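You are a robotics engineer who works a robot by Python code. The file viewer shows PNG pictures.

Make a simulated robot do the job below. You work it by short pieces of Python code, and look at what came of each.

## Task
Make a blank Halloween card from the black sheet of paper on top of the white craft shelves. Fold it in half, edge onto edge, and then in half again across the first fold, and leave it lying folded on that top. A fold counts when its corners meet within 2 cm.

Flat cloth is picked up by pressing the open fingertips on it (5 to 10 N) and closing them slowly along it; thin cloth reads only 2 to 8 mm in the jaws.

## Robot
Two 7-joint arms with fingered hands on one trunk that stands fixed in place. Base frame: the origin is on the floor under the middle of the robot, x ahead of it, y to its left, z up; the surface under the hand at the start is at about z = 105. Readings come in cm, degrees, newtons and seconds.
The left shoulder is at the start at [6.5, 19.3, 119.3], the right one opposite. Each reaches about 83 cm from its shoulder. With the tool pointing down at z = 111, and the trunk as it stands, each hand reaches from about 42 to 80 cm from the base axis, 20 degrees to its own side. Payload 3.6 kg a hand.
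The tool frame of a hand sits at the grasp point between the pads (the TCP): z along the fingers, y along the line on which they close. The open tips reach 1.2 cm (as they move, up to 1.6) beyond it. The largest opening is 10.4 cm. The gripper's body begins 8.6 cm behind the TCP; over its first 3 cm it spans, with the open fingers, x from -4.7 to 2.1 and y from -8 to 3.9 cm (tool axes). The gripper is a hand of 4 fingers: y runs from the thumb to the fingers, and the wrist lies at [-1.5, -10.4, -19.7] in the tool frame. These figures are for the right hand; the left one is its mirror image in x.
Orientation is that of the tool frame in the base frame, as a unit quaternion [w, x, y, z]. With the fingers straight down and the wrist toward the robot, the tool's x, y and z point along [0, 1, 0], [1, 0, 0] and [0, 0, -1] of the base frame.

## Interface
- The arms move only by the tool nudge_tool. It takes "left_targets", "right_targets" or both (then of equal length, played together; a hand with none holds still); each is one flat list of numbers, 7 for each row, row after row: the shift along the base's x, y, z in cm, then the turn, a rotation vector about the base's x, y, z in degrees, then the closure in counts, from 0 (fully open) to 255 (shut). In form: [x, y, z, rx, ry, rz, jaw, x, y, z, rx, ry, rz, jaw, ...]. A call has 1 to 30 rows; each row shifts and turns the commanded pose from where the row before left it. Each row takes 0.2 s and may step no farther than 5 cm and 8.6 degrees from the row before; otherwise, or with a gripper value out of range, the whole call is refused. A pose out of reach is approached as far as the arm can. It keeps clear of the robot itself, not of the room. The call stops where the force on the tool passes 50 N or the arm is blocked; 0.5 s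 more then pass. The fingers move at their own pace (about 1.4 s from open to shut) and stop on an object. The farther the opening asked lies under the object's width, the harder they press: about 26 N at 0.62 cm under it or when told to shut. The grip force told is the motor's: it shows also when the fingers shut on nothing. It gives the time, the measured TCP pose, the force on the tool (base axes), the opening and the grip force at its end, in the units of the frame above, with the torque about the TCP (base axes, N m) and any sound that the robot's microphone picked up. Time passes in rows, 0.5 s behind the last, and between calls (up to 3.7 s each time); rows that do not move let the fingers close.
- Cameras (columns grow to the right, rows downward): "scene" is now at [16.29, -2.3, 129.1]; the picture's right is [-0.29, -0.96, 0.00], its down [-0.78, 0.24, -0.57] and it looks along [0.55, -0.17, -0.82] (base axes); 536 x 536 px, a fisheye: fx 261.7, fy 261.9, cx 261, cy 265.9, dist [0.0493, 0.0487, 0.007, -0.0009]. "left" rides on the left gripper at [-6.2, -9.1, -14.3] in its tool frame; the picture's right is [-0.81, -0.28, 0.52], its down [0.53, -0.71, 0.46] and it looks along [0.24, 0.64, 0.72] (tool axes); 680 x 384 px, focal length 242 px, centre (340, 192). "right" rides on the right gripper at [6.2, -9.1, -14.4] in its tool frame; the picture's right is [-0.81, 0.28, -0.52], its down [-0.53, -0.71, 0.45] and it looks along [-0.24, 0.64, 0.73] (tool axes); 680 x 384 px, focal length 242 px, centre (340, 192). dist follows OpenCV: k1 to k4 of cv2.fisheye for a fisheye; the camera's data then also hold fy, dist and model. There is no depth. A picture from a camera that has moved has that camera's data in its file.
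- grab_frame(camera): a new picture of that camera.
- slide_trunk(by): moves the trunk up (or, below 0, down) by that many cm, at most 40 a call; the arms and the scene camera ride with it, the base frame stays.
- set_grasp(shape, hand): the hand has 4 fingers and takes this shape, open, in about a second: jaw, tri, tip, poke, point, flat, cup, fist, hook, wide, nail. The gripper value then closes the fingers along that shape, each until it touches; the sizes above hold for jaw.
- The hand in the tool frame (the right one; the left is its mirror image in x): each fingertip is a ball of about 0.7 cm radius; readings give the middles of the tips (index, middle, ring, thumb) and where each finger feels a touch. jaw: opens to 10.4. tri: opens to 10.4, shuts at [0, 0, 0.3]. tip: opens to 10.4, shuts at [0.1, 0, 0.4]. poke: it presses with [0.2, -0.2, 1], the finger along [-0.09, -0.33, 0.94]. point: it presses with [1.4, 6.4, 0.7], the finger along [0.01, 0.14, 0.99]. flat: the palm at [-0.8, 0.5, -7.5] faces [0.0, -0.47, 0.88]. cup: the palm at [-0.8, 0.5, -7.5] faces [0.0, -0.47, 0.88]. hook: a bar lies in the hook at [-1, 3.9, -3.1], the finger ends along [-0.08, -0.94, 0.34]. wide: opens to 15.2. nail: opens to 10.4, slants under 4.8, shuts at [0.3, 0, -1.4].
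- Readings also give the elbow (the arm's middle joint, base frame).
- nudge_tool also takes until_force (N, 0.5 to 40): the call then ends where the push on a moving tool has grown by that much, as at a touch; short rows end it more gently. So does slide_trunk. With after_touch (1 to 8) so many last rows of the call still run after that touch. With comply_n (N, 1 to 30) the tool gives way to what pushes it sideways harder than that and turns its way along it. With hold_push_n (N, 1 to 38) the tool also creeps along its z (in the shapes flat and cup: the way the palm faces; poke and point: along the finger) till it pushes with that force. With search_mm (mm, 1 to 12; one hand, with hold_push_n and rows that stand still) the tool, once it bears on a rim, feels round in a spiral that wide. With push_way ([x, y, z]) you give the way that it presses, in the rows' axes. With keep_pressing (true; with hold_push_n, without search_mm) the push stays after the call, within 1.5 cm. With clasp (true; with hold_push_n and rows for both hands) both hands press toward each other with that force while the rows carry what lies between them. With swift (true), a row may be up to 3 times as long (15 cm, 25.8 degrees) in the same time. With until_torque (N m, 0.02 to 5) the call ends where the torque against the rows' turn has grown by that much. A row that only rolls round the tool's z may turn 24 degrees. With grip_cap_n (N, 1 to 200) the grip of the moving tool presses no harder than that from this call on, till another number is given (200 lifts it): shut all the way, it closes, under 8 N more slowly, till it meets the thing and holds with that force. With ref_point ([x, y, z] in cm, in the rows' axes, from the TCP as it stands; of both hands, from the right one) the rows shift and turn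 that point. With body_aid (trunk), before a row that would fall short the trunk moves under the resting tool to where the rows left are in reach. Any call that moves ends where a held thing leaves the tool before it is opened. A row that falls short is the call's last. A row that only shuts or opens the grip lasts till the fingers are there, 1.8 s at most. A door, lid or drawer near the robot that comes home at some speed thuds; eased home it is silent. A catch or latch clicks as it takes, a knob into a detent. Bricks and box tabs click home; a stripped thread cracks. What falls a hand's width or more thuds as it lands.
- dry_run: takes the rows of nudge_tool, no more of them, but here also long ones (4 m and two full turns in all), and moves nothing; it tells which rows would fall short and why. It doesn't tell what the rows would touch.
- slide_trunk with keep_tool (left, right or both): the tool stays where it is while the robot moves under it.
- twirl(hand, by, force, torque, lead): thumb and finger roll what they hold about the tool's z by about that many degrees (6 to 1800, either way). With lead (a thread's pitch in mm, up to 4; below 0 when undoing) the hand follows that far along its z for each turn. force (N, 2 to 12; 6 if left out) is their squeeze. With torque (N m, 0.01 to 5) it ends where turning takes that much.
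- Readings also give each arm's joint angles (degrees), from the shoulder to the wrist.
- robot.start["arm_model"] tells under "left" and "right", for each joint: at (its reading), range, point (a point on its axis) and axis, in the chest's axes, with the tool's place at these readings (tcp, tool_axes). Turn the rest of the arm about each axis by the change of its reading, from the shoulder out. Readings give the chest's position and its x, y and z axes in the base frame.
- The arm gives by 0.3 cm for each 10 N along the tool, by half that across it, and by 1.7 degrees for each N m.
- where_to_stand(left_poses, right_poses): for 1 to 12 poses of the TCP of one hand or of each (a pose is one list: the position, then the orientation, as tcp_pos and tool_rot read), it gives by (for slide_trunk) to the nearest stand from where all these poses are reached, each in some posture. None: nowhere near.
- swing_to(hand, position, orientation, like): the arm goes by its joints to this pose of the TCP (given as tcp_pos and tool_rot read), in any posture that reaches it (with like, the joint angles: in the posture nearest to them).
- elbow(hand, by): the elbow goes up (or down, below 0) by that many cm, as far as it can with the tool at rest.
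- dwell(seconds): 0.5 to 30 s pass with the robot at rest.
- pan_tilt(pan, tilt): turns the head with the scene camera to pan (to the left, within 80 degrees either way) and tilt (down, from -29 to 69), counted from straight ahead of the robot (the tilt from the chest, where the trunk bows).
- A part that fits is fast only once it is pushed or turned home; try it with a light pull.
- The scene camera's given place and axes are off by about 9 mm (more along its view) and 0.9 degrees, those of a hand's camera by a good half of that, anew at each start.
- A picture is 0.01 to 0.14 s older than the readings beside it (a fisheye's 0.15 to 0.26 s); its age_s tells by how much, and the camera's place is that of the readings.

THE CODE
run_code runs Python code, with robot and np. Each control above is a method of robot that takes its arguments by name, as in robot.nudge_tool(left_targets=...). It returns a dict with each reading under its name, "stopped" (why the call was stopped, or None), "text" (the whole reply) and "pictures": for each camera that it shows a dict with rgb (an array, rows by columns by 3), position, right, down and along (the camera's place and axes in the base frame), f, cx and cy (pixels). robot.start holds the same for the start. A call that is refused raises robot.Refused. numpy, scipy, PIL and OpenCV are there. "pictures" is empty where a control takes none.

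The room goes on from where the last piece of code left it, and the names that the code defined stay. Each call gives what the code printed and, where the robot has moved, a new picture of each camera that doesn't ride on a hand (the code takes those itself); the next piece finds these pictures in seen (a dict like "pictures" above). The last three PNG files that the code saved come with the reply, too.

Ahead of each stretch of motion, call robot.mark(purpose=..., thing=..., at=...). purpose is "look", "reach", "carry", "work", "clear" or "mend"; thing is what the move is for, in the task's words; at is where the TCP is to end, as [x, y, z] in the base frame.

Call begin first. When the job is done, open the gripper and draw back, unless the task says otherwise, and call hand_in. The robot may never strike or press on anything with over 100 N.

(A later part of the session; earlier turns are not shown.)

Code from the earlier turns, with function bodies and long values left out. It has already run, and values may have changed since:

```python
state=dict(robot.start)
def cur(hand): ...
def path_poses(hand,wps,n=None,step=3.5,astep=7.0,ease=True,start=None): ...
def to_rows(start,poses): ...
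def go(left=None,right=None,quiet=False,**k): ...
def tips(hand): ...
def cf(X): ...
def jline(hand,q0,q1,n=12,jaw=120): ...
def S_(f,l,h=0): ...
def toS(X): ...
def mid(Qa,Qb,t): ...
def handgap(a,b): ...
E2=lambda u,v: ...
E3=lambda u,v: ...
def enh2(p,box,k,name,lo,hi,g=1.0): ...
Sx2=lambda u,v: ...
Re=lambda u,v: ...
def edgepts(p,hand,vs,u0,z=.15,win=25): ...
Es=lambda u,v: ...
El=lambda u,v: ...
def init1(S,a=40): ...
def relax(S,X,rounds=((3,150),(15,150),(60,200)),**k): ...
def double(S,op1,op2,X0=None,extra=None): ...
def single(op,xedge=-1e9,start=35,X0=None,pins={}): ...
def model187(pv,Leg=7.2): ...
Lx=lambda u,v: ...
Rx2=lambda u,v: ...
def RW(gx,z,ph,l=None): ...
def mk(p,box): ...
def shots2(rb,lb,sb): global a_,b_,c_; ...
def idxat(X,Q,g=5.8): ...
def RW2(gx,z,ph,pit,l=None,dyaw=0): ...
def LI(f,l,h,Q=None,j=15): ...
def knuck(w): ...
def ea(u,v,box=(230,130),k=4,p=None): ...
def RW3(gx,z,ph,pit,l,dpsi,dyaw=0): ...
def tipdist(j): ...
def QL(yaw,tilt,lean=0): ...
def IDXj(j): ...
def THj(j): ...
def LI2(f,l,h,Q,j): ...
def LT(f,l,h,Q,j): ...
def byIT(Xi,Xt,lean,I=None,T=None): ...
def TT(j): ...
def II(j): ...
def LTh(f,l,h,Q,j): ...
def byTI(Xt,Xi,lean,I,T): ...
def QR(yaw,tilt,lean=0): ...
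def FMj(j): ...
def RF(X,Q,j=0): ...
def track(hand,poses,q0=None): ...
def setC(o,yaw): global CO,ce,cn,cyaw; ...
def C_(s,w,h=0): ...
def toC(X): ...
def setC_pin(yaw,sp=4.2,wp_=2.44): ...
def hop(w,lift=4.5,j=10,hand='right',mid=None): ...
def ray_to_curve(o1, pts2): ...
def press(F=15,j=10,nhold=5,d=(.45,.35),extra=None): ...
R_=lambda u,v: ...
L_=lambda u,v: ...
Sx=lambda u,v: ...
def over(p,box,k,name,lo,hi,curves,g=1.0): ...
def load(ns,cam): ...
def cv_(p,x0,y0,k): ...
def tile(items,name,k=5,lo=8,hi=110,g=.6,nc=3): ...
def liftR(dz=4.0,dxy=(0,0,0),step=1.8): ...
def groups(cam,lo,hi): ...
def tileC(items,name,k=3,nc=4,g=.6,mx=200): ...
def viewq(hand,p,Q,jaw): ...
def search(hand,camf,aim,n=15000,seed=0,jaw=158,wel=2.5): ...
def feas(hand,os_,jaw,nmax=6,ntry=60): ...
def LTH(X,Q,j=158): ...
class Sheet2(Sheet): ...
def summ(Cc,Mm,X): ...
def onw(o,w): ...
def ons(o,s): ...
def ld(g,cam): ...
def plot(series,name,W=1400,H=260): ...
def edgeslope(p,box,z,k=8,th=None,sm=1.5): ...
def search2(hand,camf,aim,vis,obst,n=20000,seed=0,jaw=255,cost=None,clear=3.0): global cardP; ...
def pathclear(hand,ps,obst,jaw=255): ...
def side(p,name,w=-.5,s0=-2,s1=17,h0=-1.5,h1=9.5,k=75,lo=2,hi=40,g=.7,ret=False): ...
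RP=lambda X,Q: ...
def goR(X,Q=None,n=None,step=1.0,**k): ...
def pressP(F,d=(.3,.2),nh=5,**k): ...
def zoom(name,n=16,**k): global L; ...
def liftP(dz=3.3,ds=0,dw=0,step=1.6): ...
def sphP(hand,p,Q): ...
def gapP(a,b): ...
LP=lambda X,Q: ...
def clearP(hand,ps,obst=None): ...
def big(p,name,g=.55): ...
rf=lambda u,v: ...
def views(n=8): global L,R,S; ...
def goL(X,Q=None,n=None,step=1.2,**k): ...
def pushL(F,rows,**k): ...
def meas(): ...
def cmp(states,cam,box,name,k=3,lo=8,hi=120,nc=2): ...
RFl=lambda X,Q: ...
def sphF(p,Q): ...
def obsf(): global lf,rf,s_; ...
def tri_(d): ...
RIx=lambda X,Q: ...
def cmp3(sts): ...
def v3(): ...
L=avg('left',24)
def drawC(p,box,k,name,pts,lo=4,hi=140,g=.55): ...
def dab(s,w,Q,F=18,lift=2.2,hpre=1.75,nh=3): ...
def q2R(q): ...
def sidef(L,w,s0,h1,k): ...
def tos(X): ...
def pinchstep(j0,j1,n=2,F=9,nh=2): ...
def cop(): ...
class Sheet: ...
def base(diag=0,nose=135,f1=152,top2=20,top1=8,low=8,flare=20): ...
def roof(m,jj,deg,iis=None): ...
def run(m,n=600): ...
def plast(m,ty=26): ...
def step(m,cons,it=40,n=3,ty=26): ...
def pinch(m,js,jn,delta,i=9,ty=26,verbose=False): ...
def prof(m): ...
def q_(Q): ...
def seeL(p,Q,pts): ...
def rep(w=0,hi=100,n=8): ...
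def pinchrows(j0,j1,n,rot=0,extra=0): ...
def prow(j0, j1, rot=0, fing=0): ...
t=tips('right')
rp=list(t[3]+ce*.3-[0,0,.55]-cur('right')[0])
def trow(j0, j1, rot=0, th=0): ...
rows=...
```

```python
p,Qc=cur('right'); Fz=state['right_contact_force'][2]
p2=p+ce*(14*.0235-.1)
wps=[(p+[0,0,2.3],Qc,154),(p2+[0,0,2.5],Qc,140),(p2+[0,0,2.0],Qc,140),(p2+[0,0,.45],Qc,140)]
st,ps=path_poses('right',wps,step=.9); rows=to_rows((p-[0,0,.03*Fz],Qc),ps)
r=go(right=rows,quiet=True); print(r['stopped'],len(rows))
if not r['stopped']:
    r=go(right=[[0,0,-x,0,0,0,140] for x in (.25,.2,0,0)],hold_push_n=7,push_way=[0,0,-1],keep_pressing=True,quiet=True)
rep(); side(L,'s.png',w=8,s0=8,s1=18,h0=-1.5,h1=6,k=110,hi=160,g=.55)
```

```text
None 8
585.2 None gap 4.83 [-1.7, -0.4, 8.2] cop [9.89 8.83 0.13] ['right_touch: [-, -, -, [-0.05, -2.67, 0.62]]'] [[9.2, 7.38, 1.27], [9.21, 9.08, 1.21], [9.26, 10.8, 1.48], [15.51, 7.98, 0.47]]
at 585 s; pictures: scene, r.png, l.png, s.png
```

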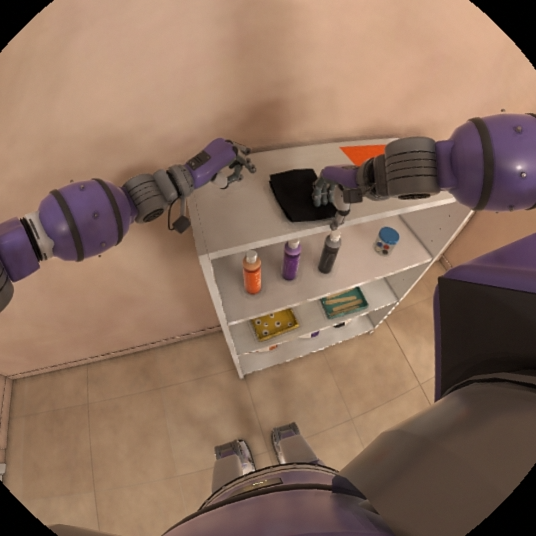

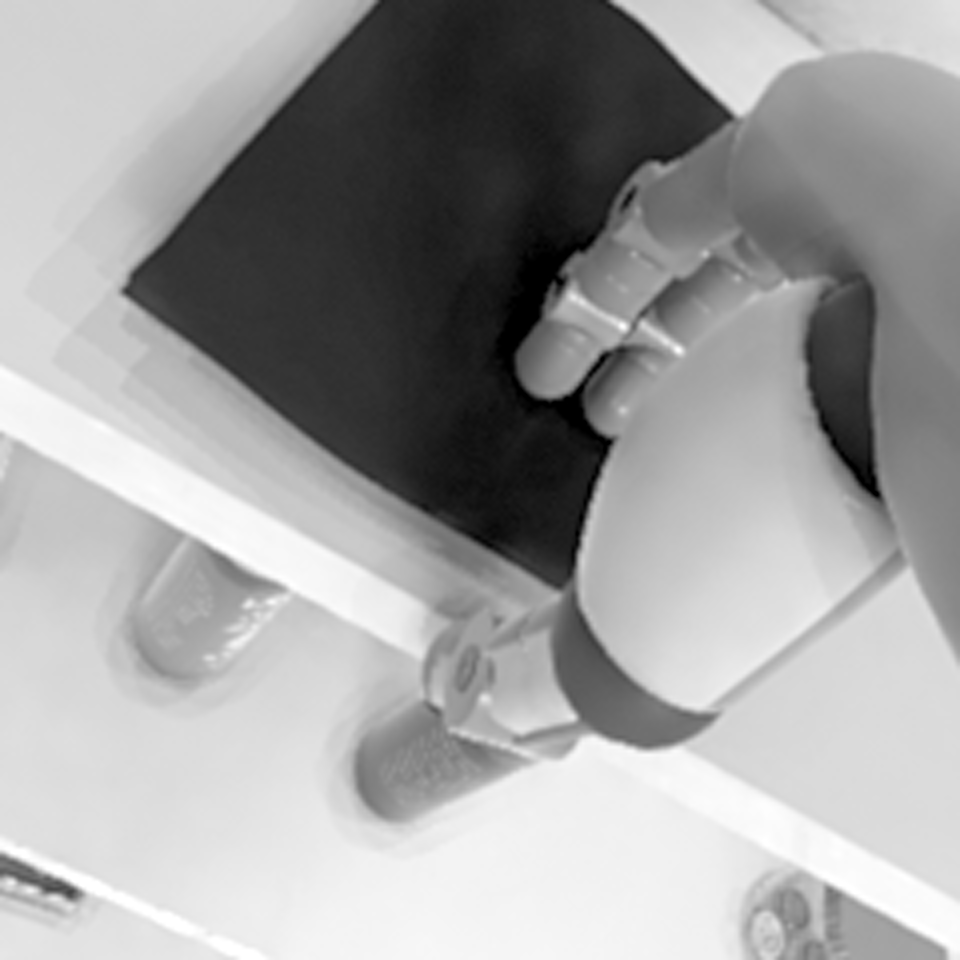

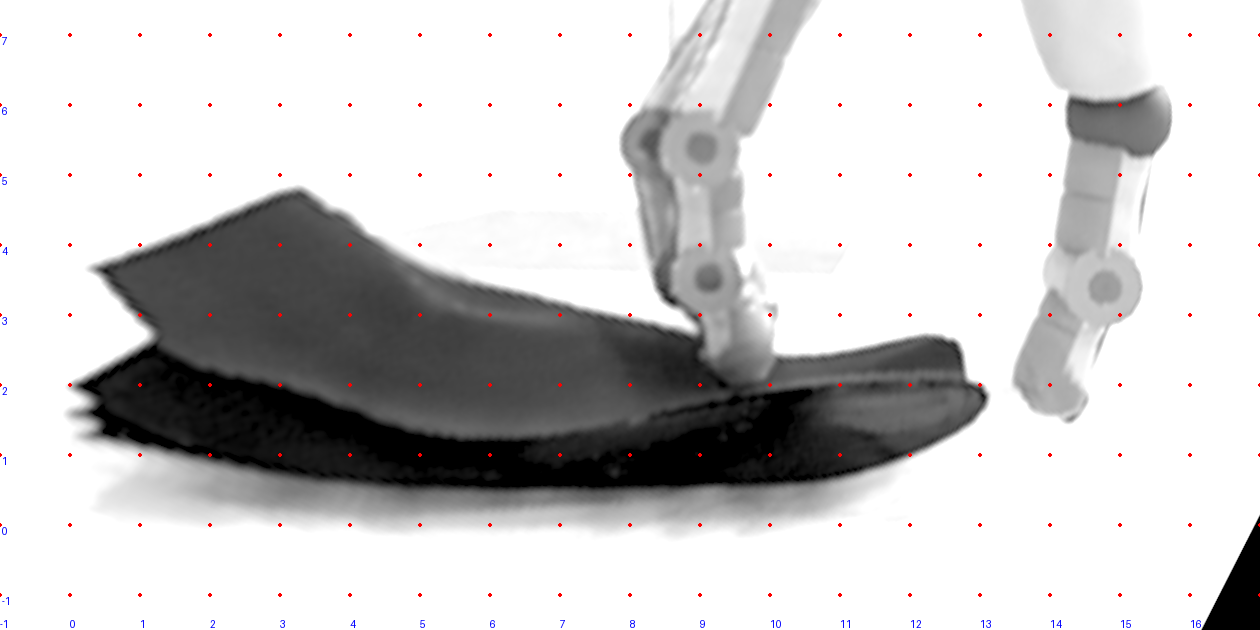

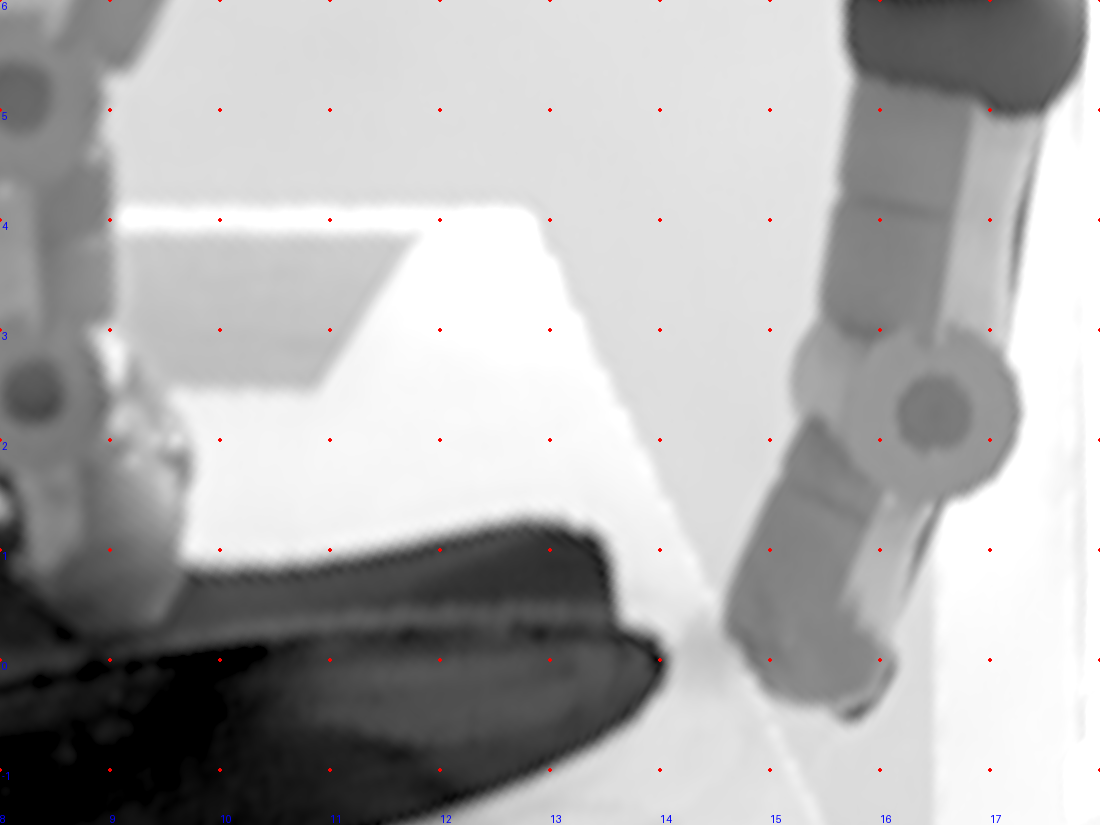

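```python
t=tips('right'); rp=list((t[0]+t[1])/2-[0,0,.7]-cur('right')[0])
rows=[prow(140,150,rot=2.3,fing=.47),prow(150,161,fing=.5),prow(161,161),prow(161,161)]
r=go(right=rows,ref_point=rp,hold_push_n=8,push_way=[0,0,-1],keep_pressing=True,quiet=True)
rep(); side(L,'s.png',w=8,s0=8,s1=18,h0=-1.5,h1=6,k=110,hi=160,g=.55)
```

```text
586.6 None gap 3.87 [0.2, 1.1, 8.4] cop [11.21  8.83  0.12] ['right_touch: [-, -, -, [0.04, -2.21, 0.87]]'] [[10.46, 7.19, 1.03], [9.93, 8.92, 1.02], [10.54, 10.63, 1.31], [15.05, 7.78, 0.9]]
at 587 s; pictures: scene, r.png, l.png, s.png
```

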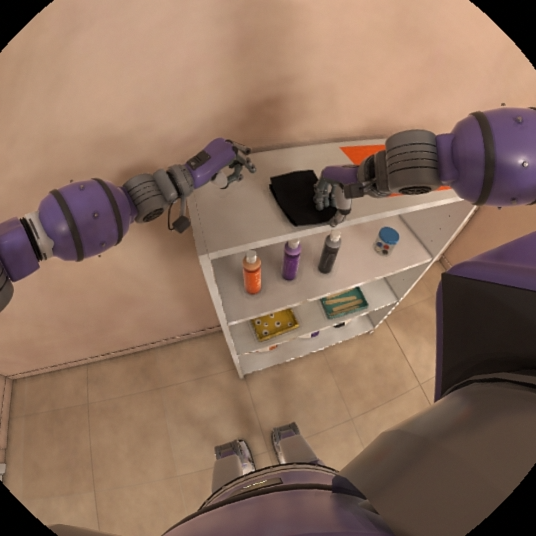

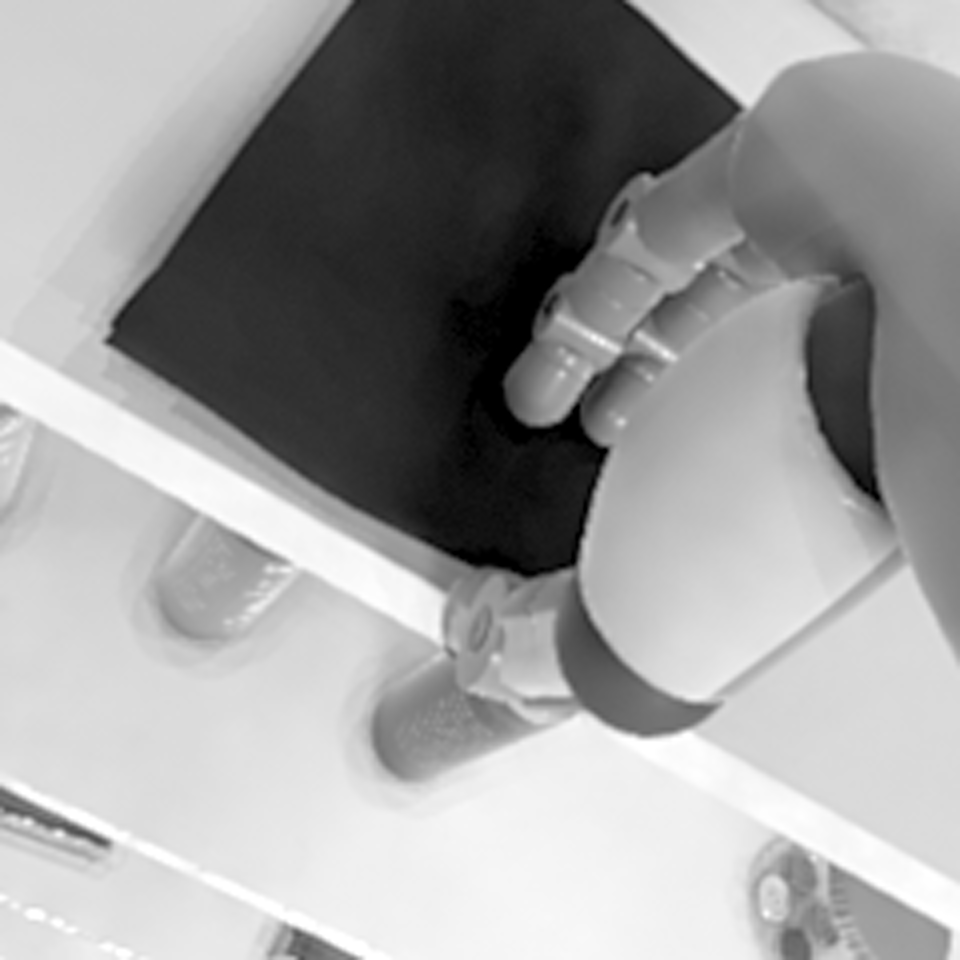

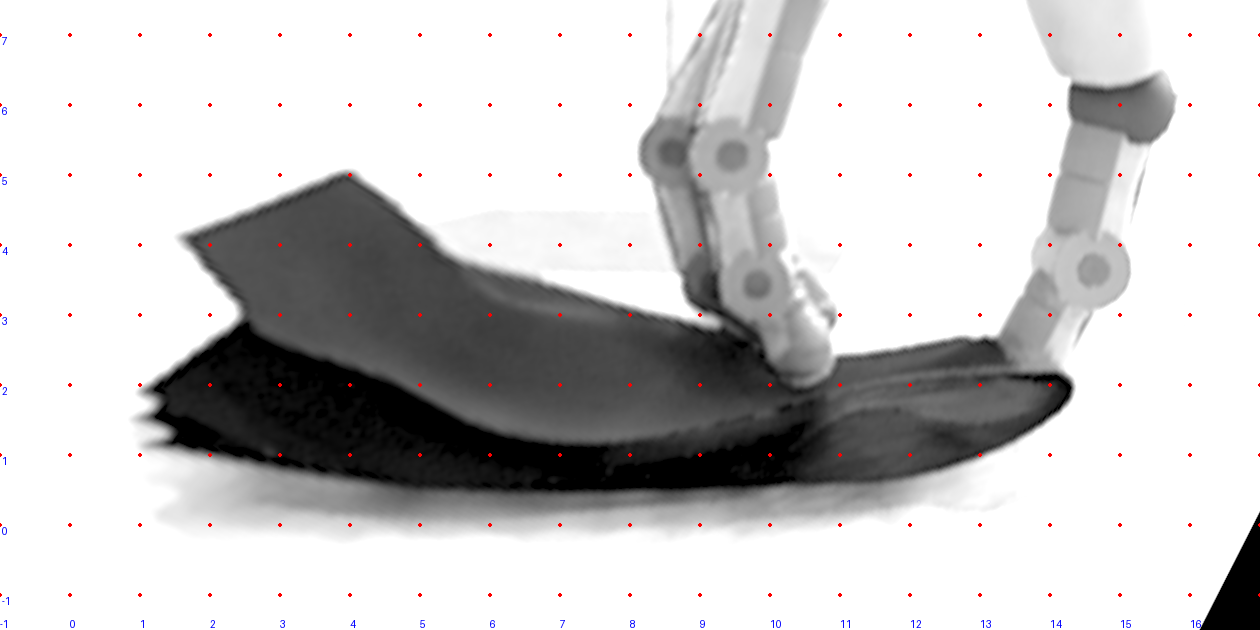

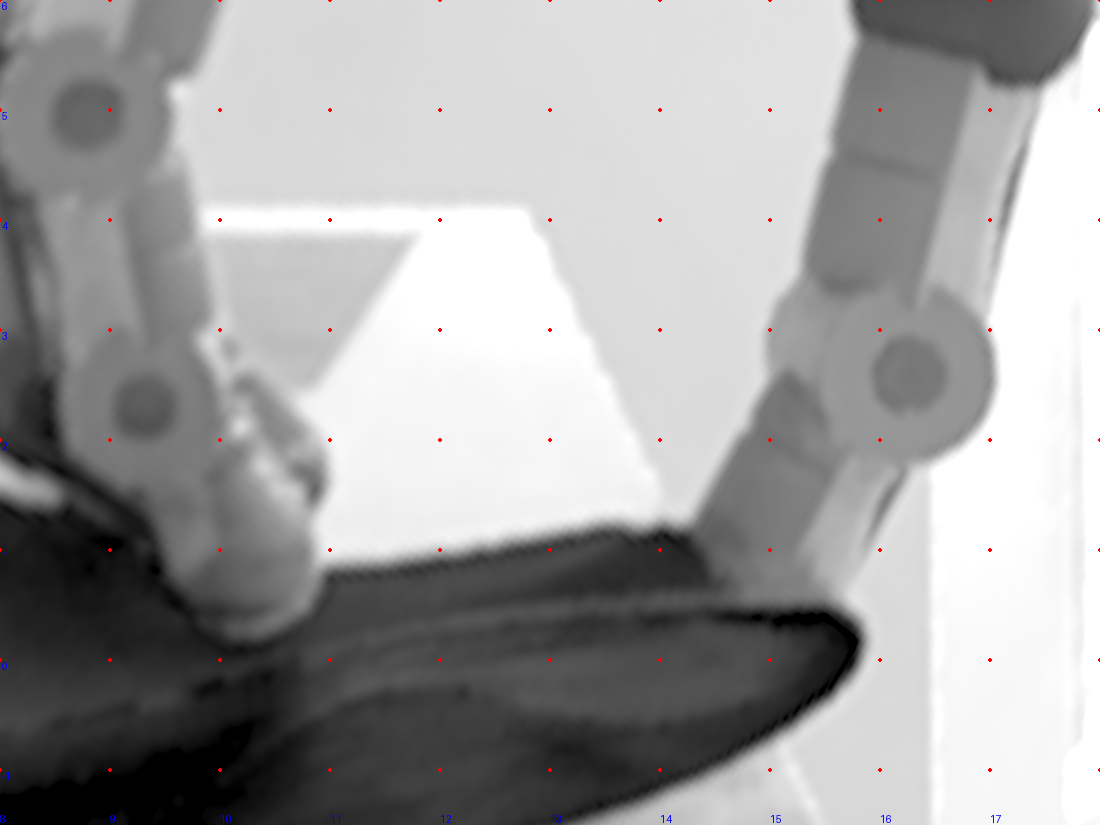

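```python
t=tips('right'); rp=list((t[0]+t[1])/2-[0,0,.7]-cur('right')[0])
rows=[prow(161,170,rot=-2.5,fing=.6),prow(170,180,rot=-2,fing=.55),prow(180,180),prow(180,180)]
r=go(right=rows,ref_point=rp,hold_push_n=10,push_way=[0,0,-1],keep_pressing=True,quiet=True)
rep(); side(L,'s.png',w=8,s0=8,s1=18,h0=-1.5,h1=6,k=110,hi=160,g=.55)
```

```text
587.6 None gap 3.6 [1.2, 0.5, 7.6] cop [11.27  9.03 -0.04] ['right_touch: [-, -, -, [-0.02, -1.61, 0.6]]'] [[11.19, 7.27, 1.06], [10.61, 8.94, 1.0], [11.43, 10.57, 1.25], [15.59, 7.77, 0.54]]
at 588 s; pictures: scene, r.png, l.png, s.png
```

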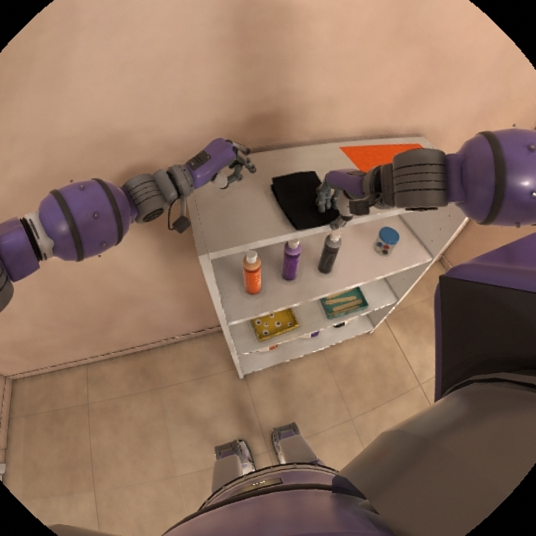

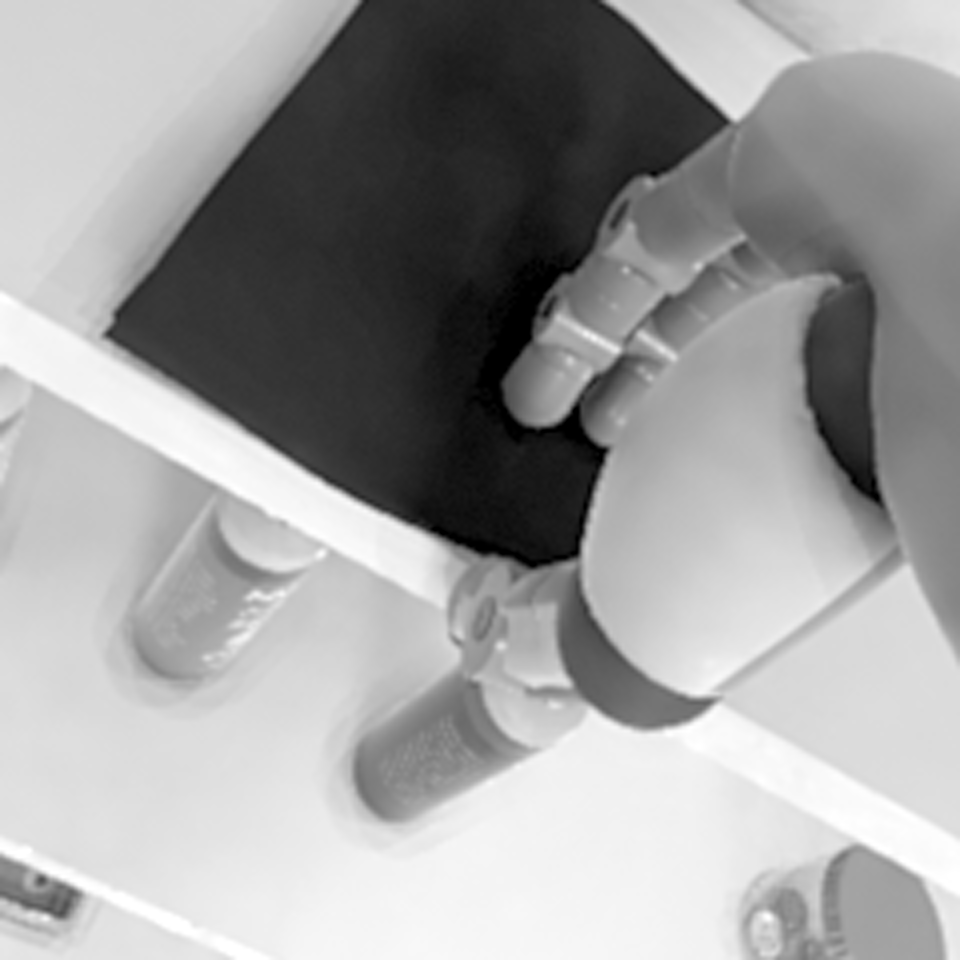

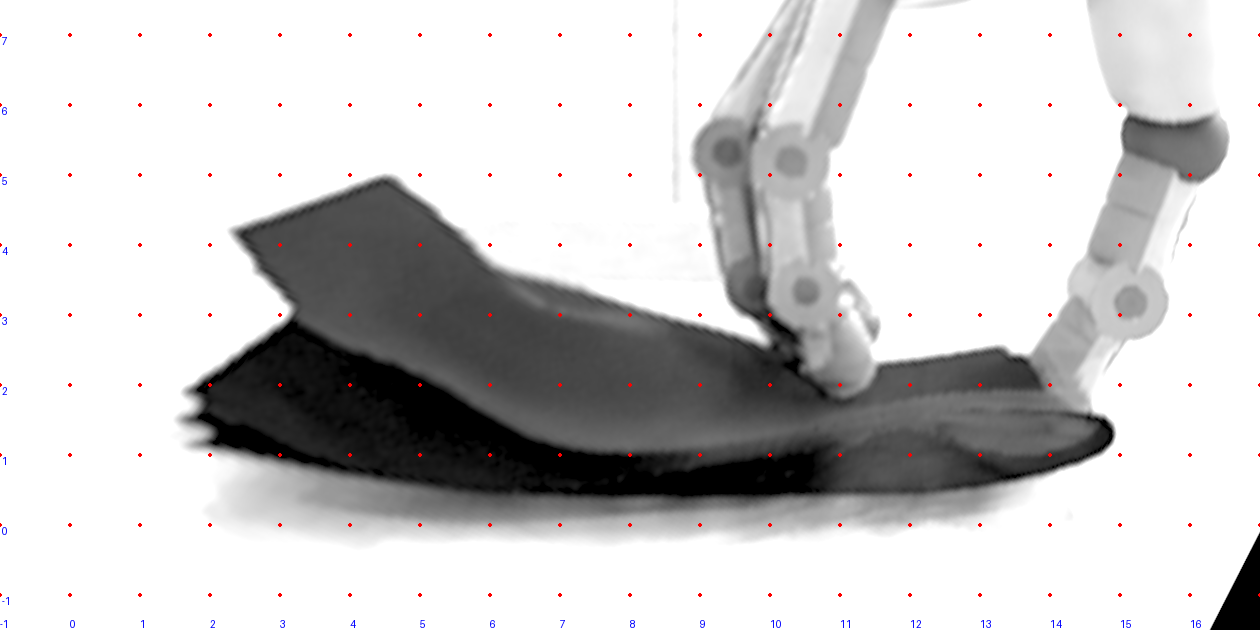

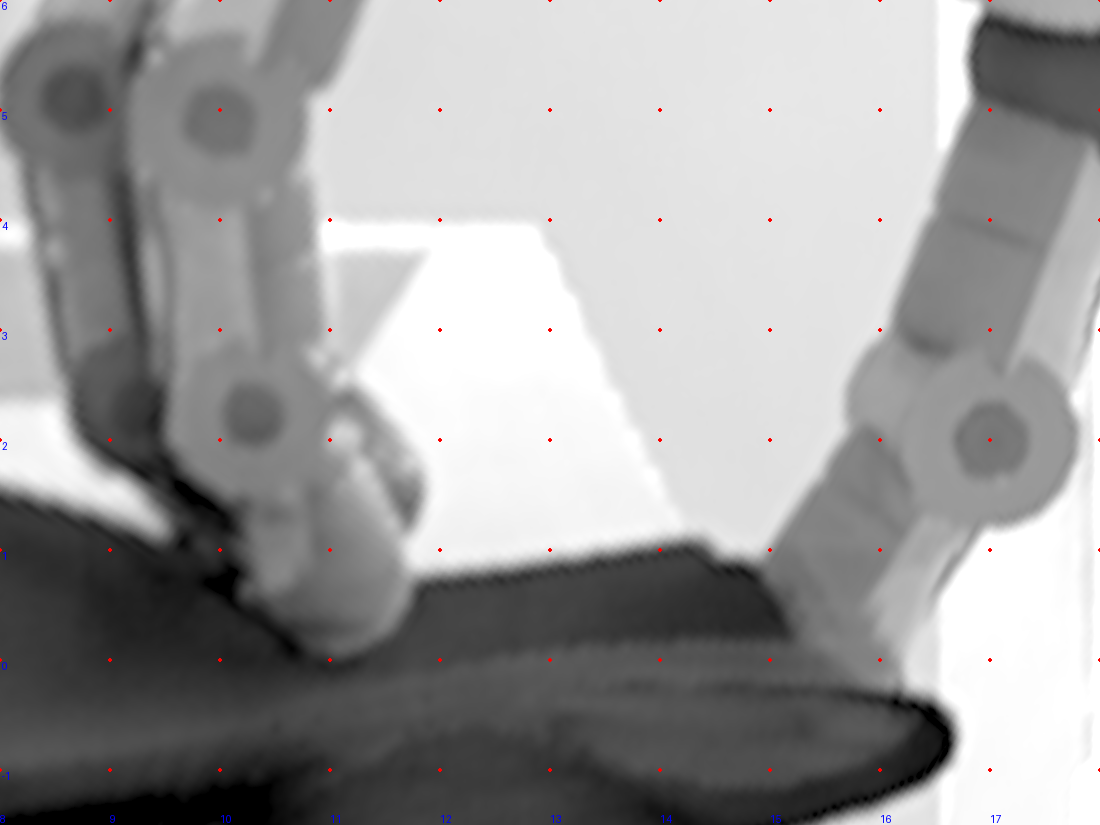

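```python
print('\n'.join(l for l in state['text'].split('\n') if l.startswith('right')))
```

```text
right_tcp_pos: [40.34, -26.21, 105.83]
right_tool_rot: [0.04, 0.696, 0.714, 0.066]
right_contact_force: [1.2, 0.5, 7.6]
right_mean force: [1.26, 0.22, 8.6]
right_still pressing with: 10
right_ft_torque: [-0.08, -0.18, 0.02]
right_finger_gap: 3.6
right_grip_force: 5.4
right_shape: jaw
right_fingertips: [[0.57, 2.21, 0.35], [-1.09, 2.79, 0.44], [-2.72, 2.03, 0.02], [0.03, -2.22, 0.19]]
right_touch: [-, -, -, [-0.02, -1.61, 0.6]]
right_joint angles: [-37.0, 103.8, 27.7, 135.5, 33.5, -48.6, 81.5]
right_elbow: [9.7, -49.06, 134.03]
right joints allow a turn about the tool's z of: [100.0, -30.0]
at 588 s; pictures: none, as the robot has not moved
```

```python
rows=[prow(180,180),prow(180,193,fing=.35),prow(193,193),prow(193,193),prow(193,193)]
r=go(right=rows,hold_push_n=13,push_way=[0,0,-1],keep_pressing=True,quiet=True)
print(state['right_grip_force'],state['right_fingertips'])
rep(); side(L,'s.png',w=8,s0=8,s1=18,h0=-1.5,h1=6,k=110,hi=160,g=.55)
```

```text
4.6 [[0.57, 2.21, 0.35], [-1.07, 2.81, 0.3], [-2.68, 1.89, 0.02], [0.03, -2.22, 0.19]]
589.0 None gap 3.61 [0.7, 0.0, 12.9] cop [11.21  7.98 -0.09] ['right_touch: [-, -, -, [-0.01, -1.63, 0.59]]'] [[11.16, 7.27, 1.03], [10.58, 8.92, 1.12], [11.54, 10.53, 1.19], [15.56, 7.77, 0.47]]
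at 589 s; pictures: scene, r.png, l.png, s.png
```

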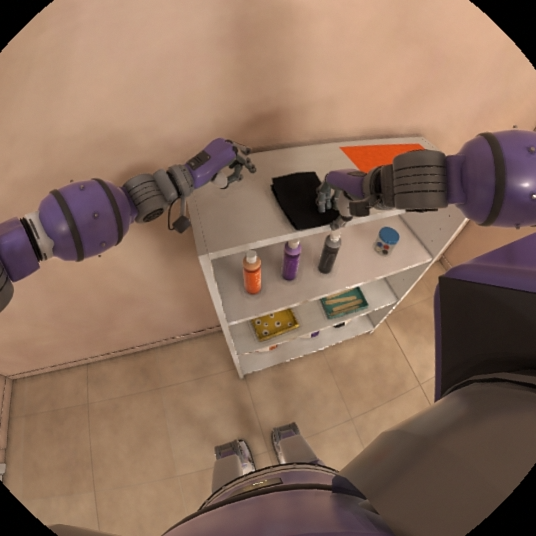

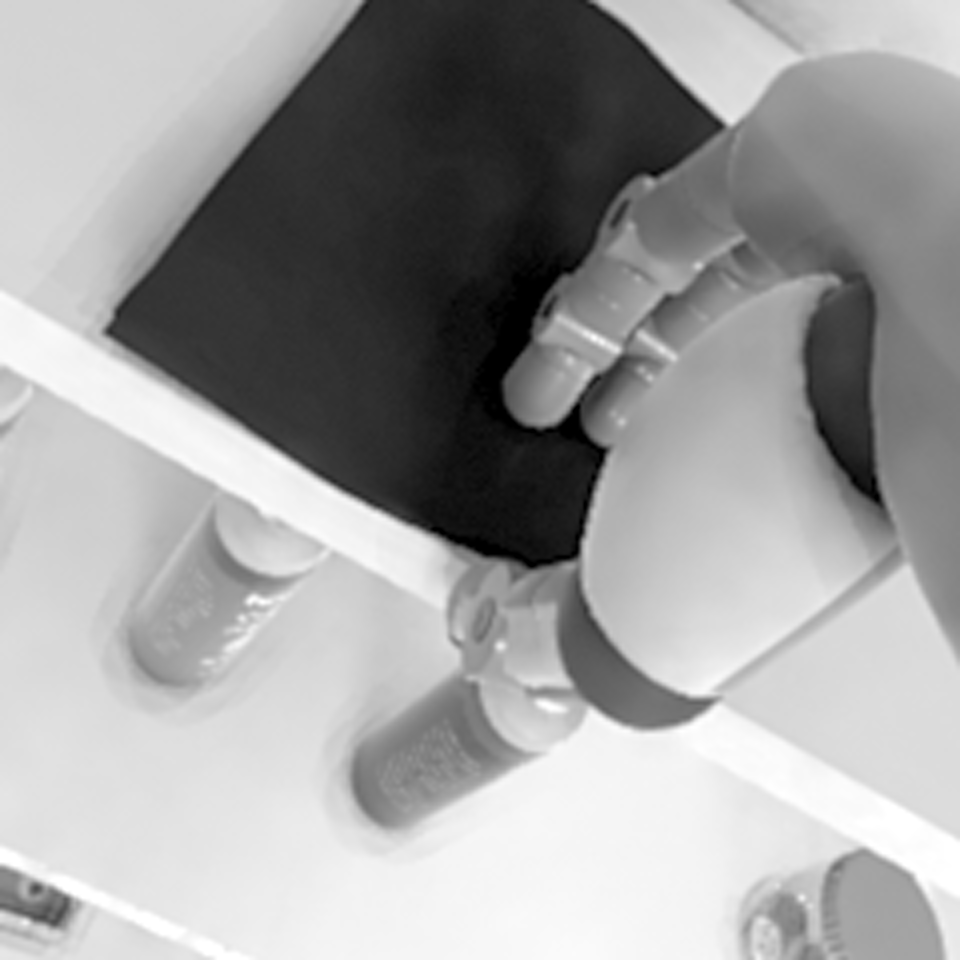

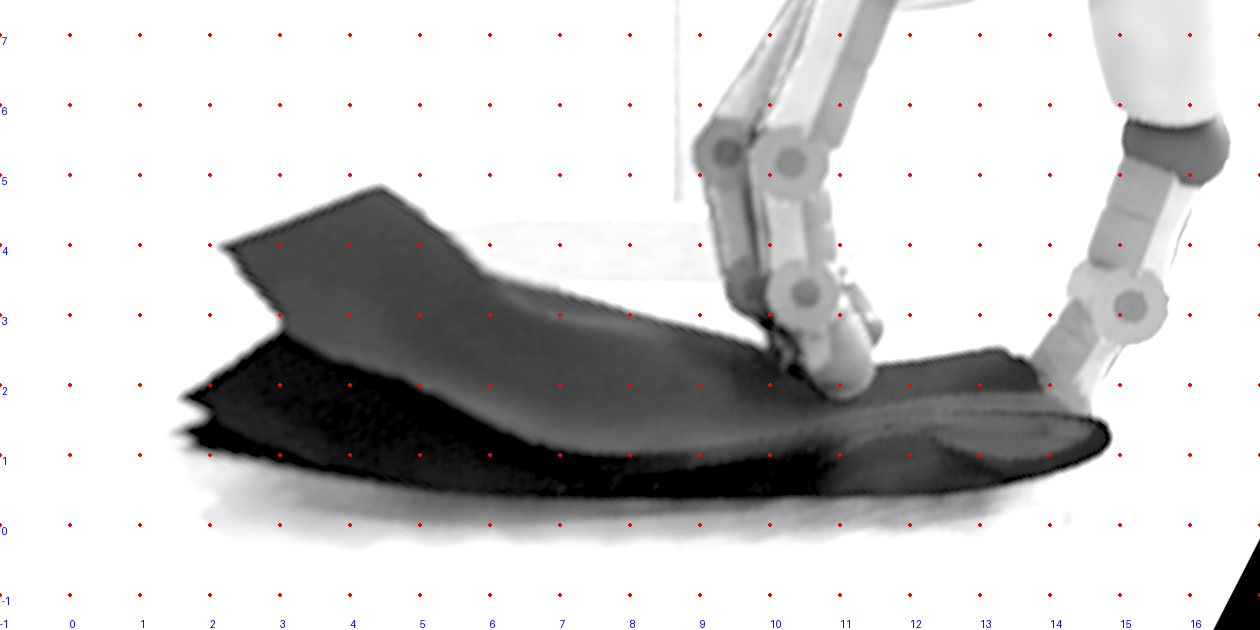

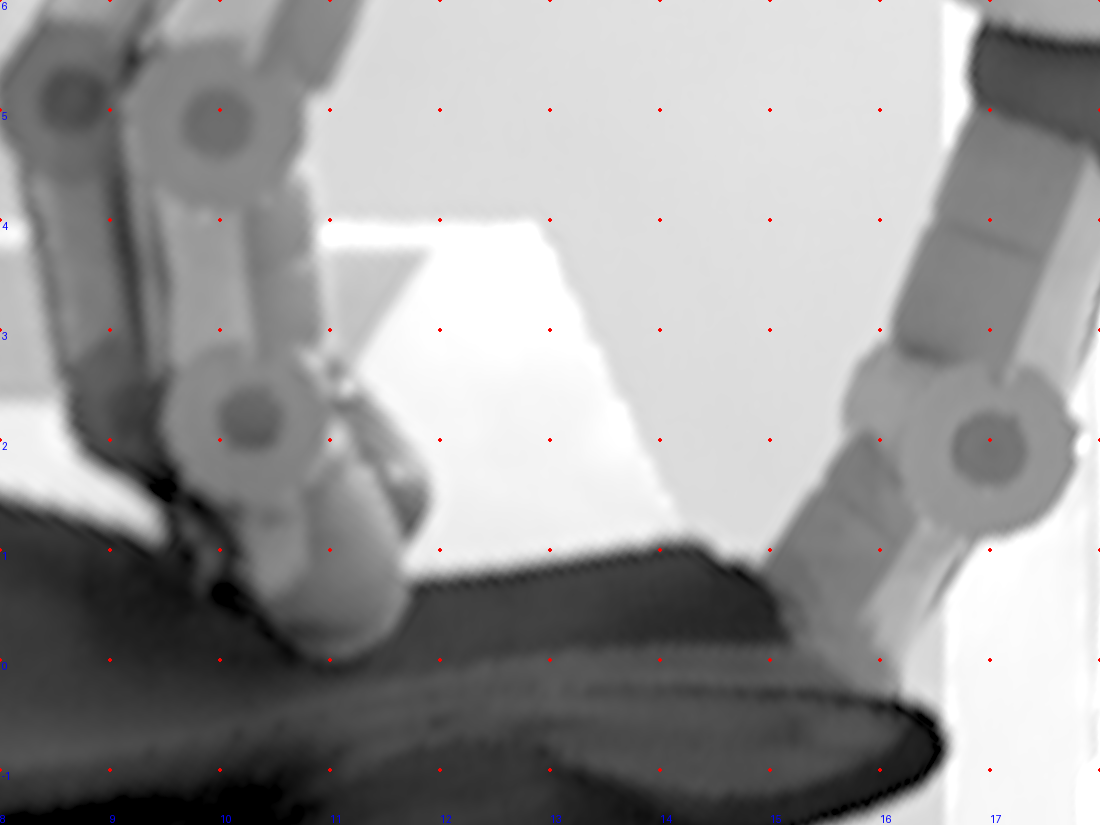

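```python
rows=[prow(193,194,fing=.15),prow(194,194,fing=.15),prow(194,194),prow(194,194)]
r=go(right=rows,hold_push_n=13,push_way=[0,0,-1],keep_pressing=True,grip_cap_n=9,quiet=True)
print(state['right_grip_force'],state['right_fingertips'])
rep(); side(L,'s.png',w=8,s0=8,s1=18,h0=-1.5,h1=6,k=110,hi=160,g=.55)
```

```text
5.3 [[0.66, 2.17, 0.39], [-1.17, 2.86, 0.4], [-2.68, 1.89, 0.02], [0.18, -1.99, 0.22]]
590.3 None gap 3.43 [1.7, -0.5, 14.2] cop [11.18  8.86 -0.04] ['right_touch: [-, -, -, [-0.05, -1.4, 0.54]]'] [[11.34, 7.33, 1.05], [10.67, 9.16, 1.09], [11.7, 10.67, 1.25], [15.48, 7.77, 0.52]]
at 590 s; pictures: scene, r.png, l.png, s.png
```

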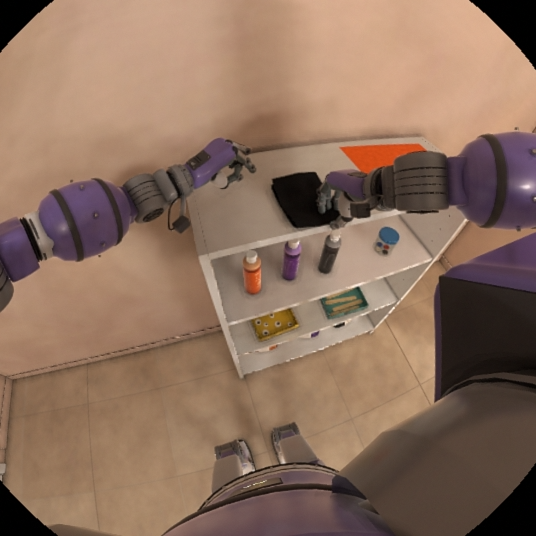

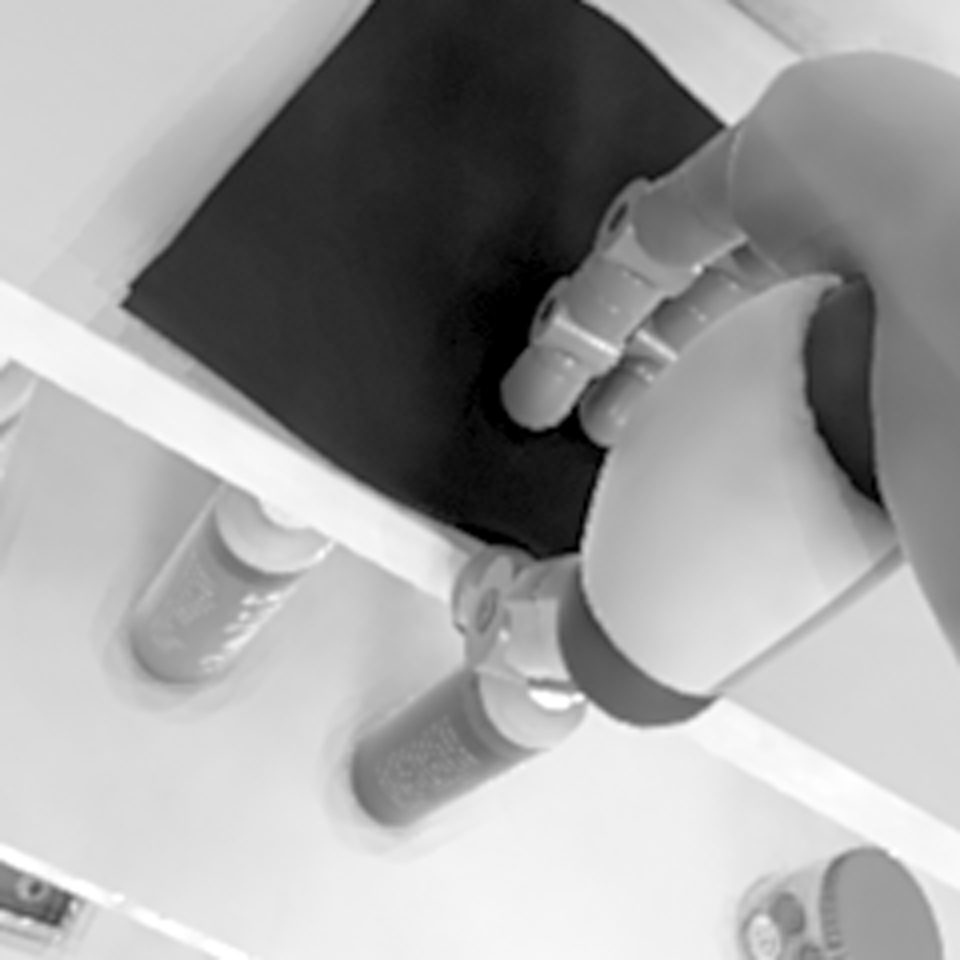

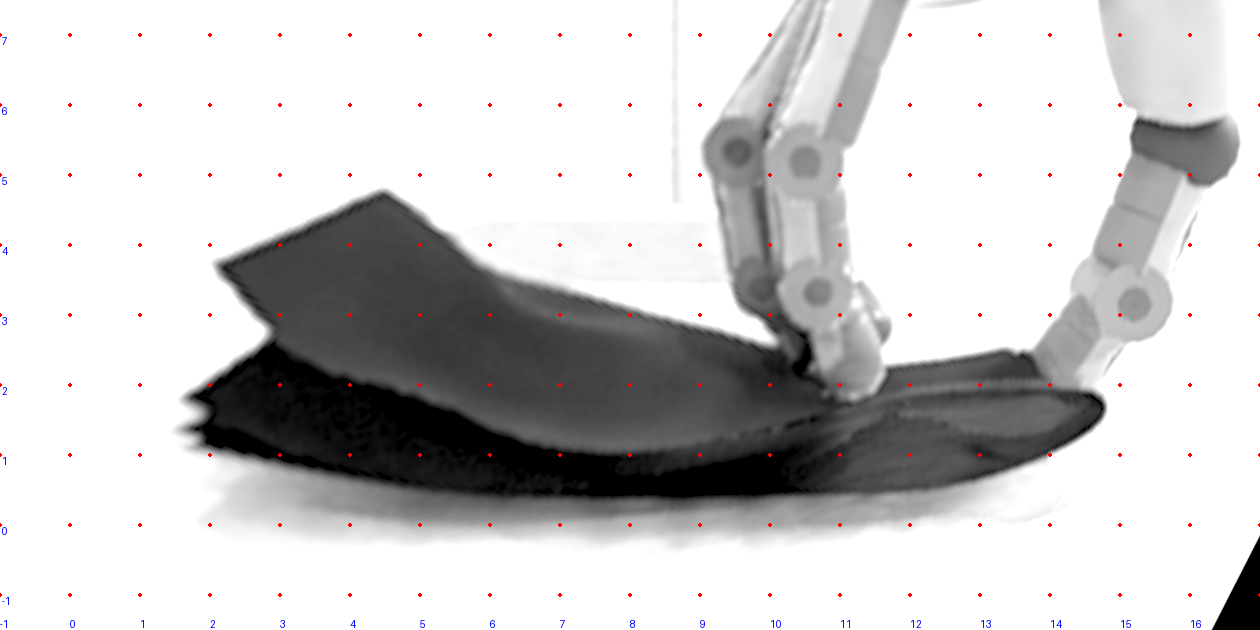

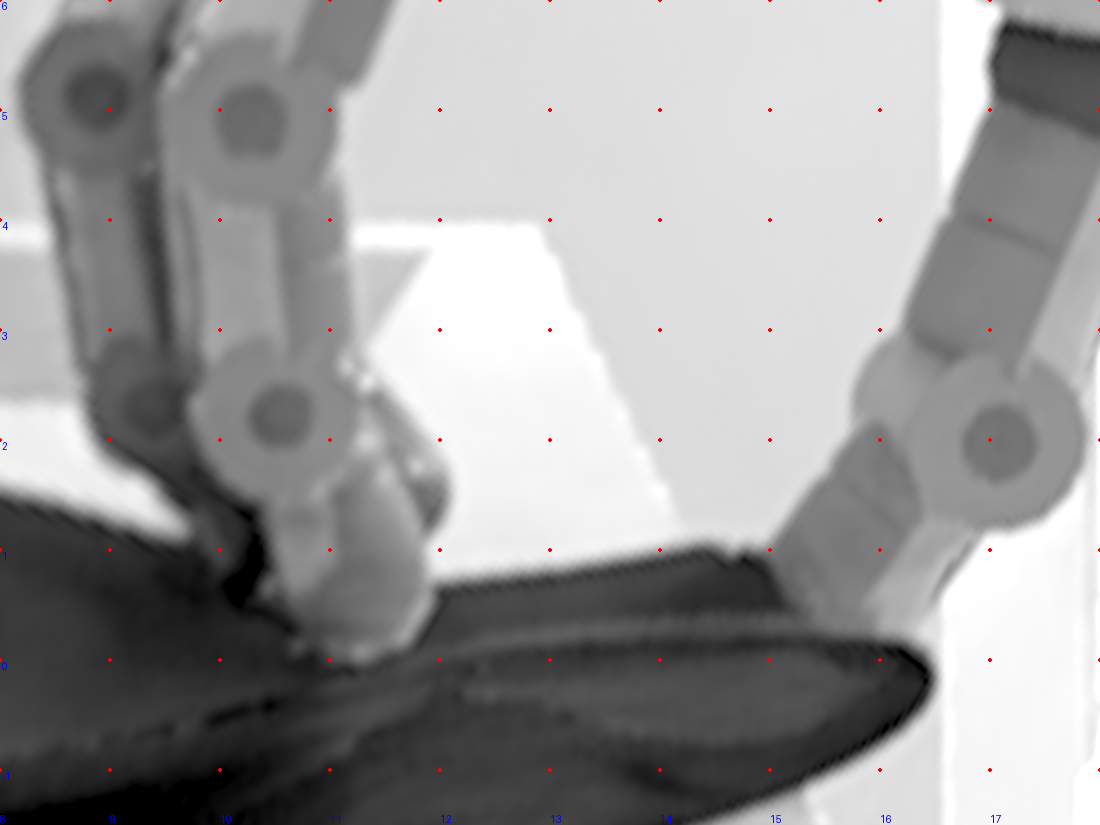

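```python
t=tips('right'); rp=list((t[0]+t[1])/2-[0,0,.7]-cur('right')[0])
rows=[[0,0,0,0,0,0,172],[0,0,0,0,0,0,160],prow(160,160,rot=3.5,fing=-.1),prow(160,160,rot=3.5,fing=-.1),prow(160,171),prow(171,171)]
r=go(right=rows,ref_point=rp,hold_push_n=8,push_way=[0,0,-1],keep_pressing=True,quiet=True)
print(state['right_grip_force'],state['right_fingertips'])
rep(); side(L,'s.png',w=8,s0=8,s1=18,h0=-1.5,h1=6,k=110,hi=160,g=.55)
```

```text
7.6 [[0.54, 2.31, 0.28], [-1.09, 2.48, 0.24], [-2.76, 2.13, 0.0], [0.03, -2.27, 0.27]]
592.2 None gap 3.57 [-0.2, -0.1, 9.6] cop [10.89  8.5   0.16] [] [[10.87, 7.38, 1.08], [10.71, 9.01, 1.08], [11.08, 10.68, 1.25], [15.45, 7.85, 0.91]]
at 592 s; pictures: scene, r.png, l.png, s.png
```

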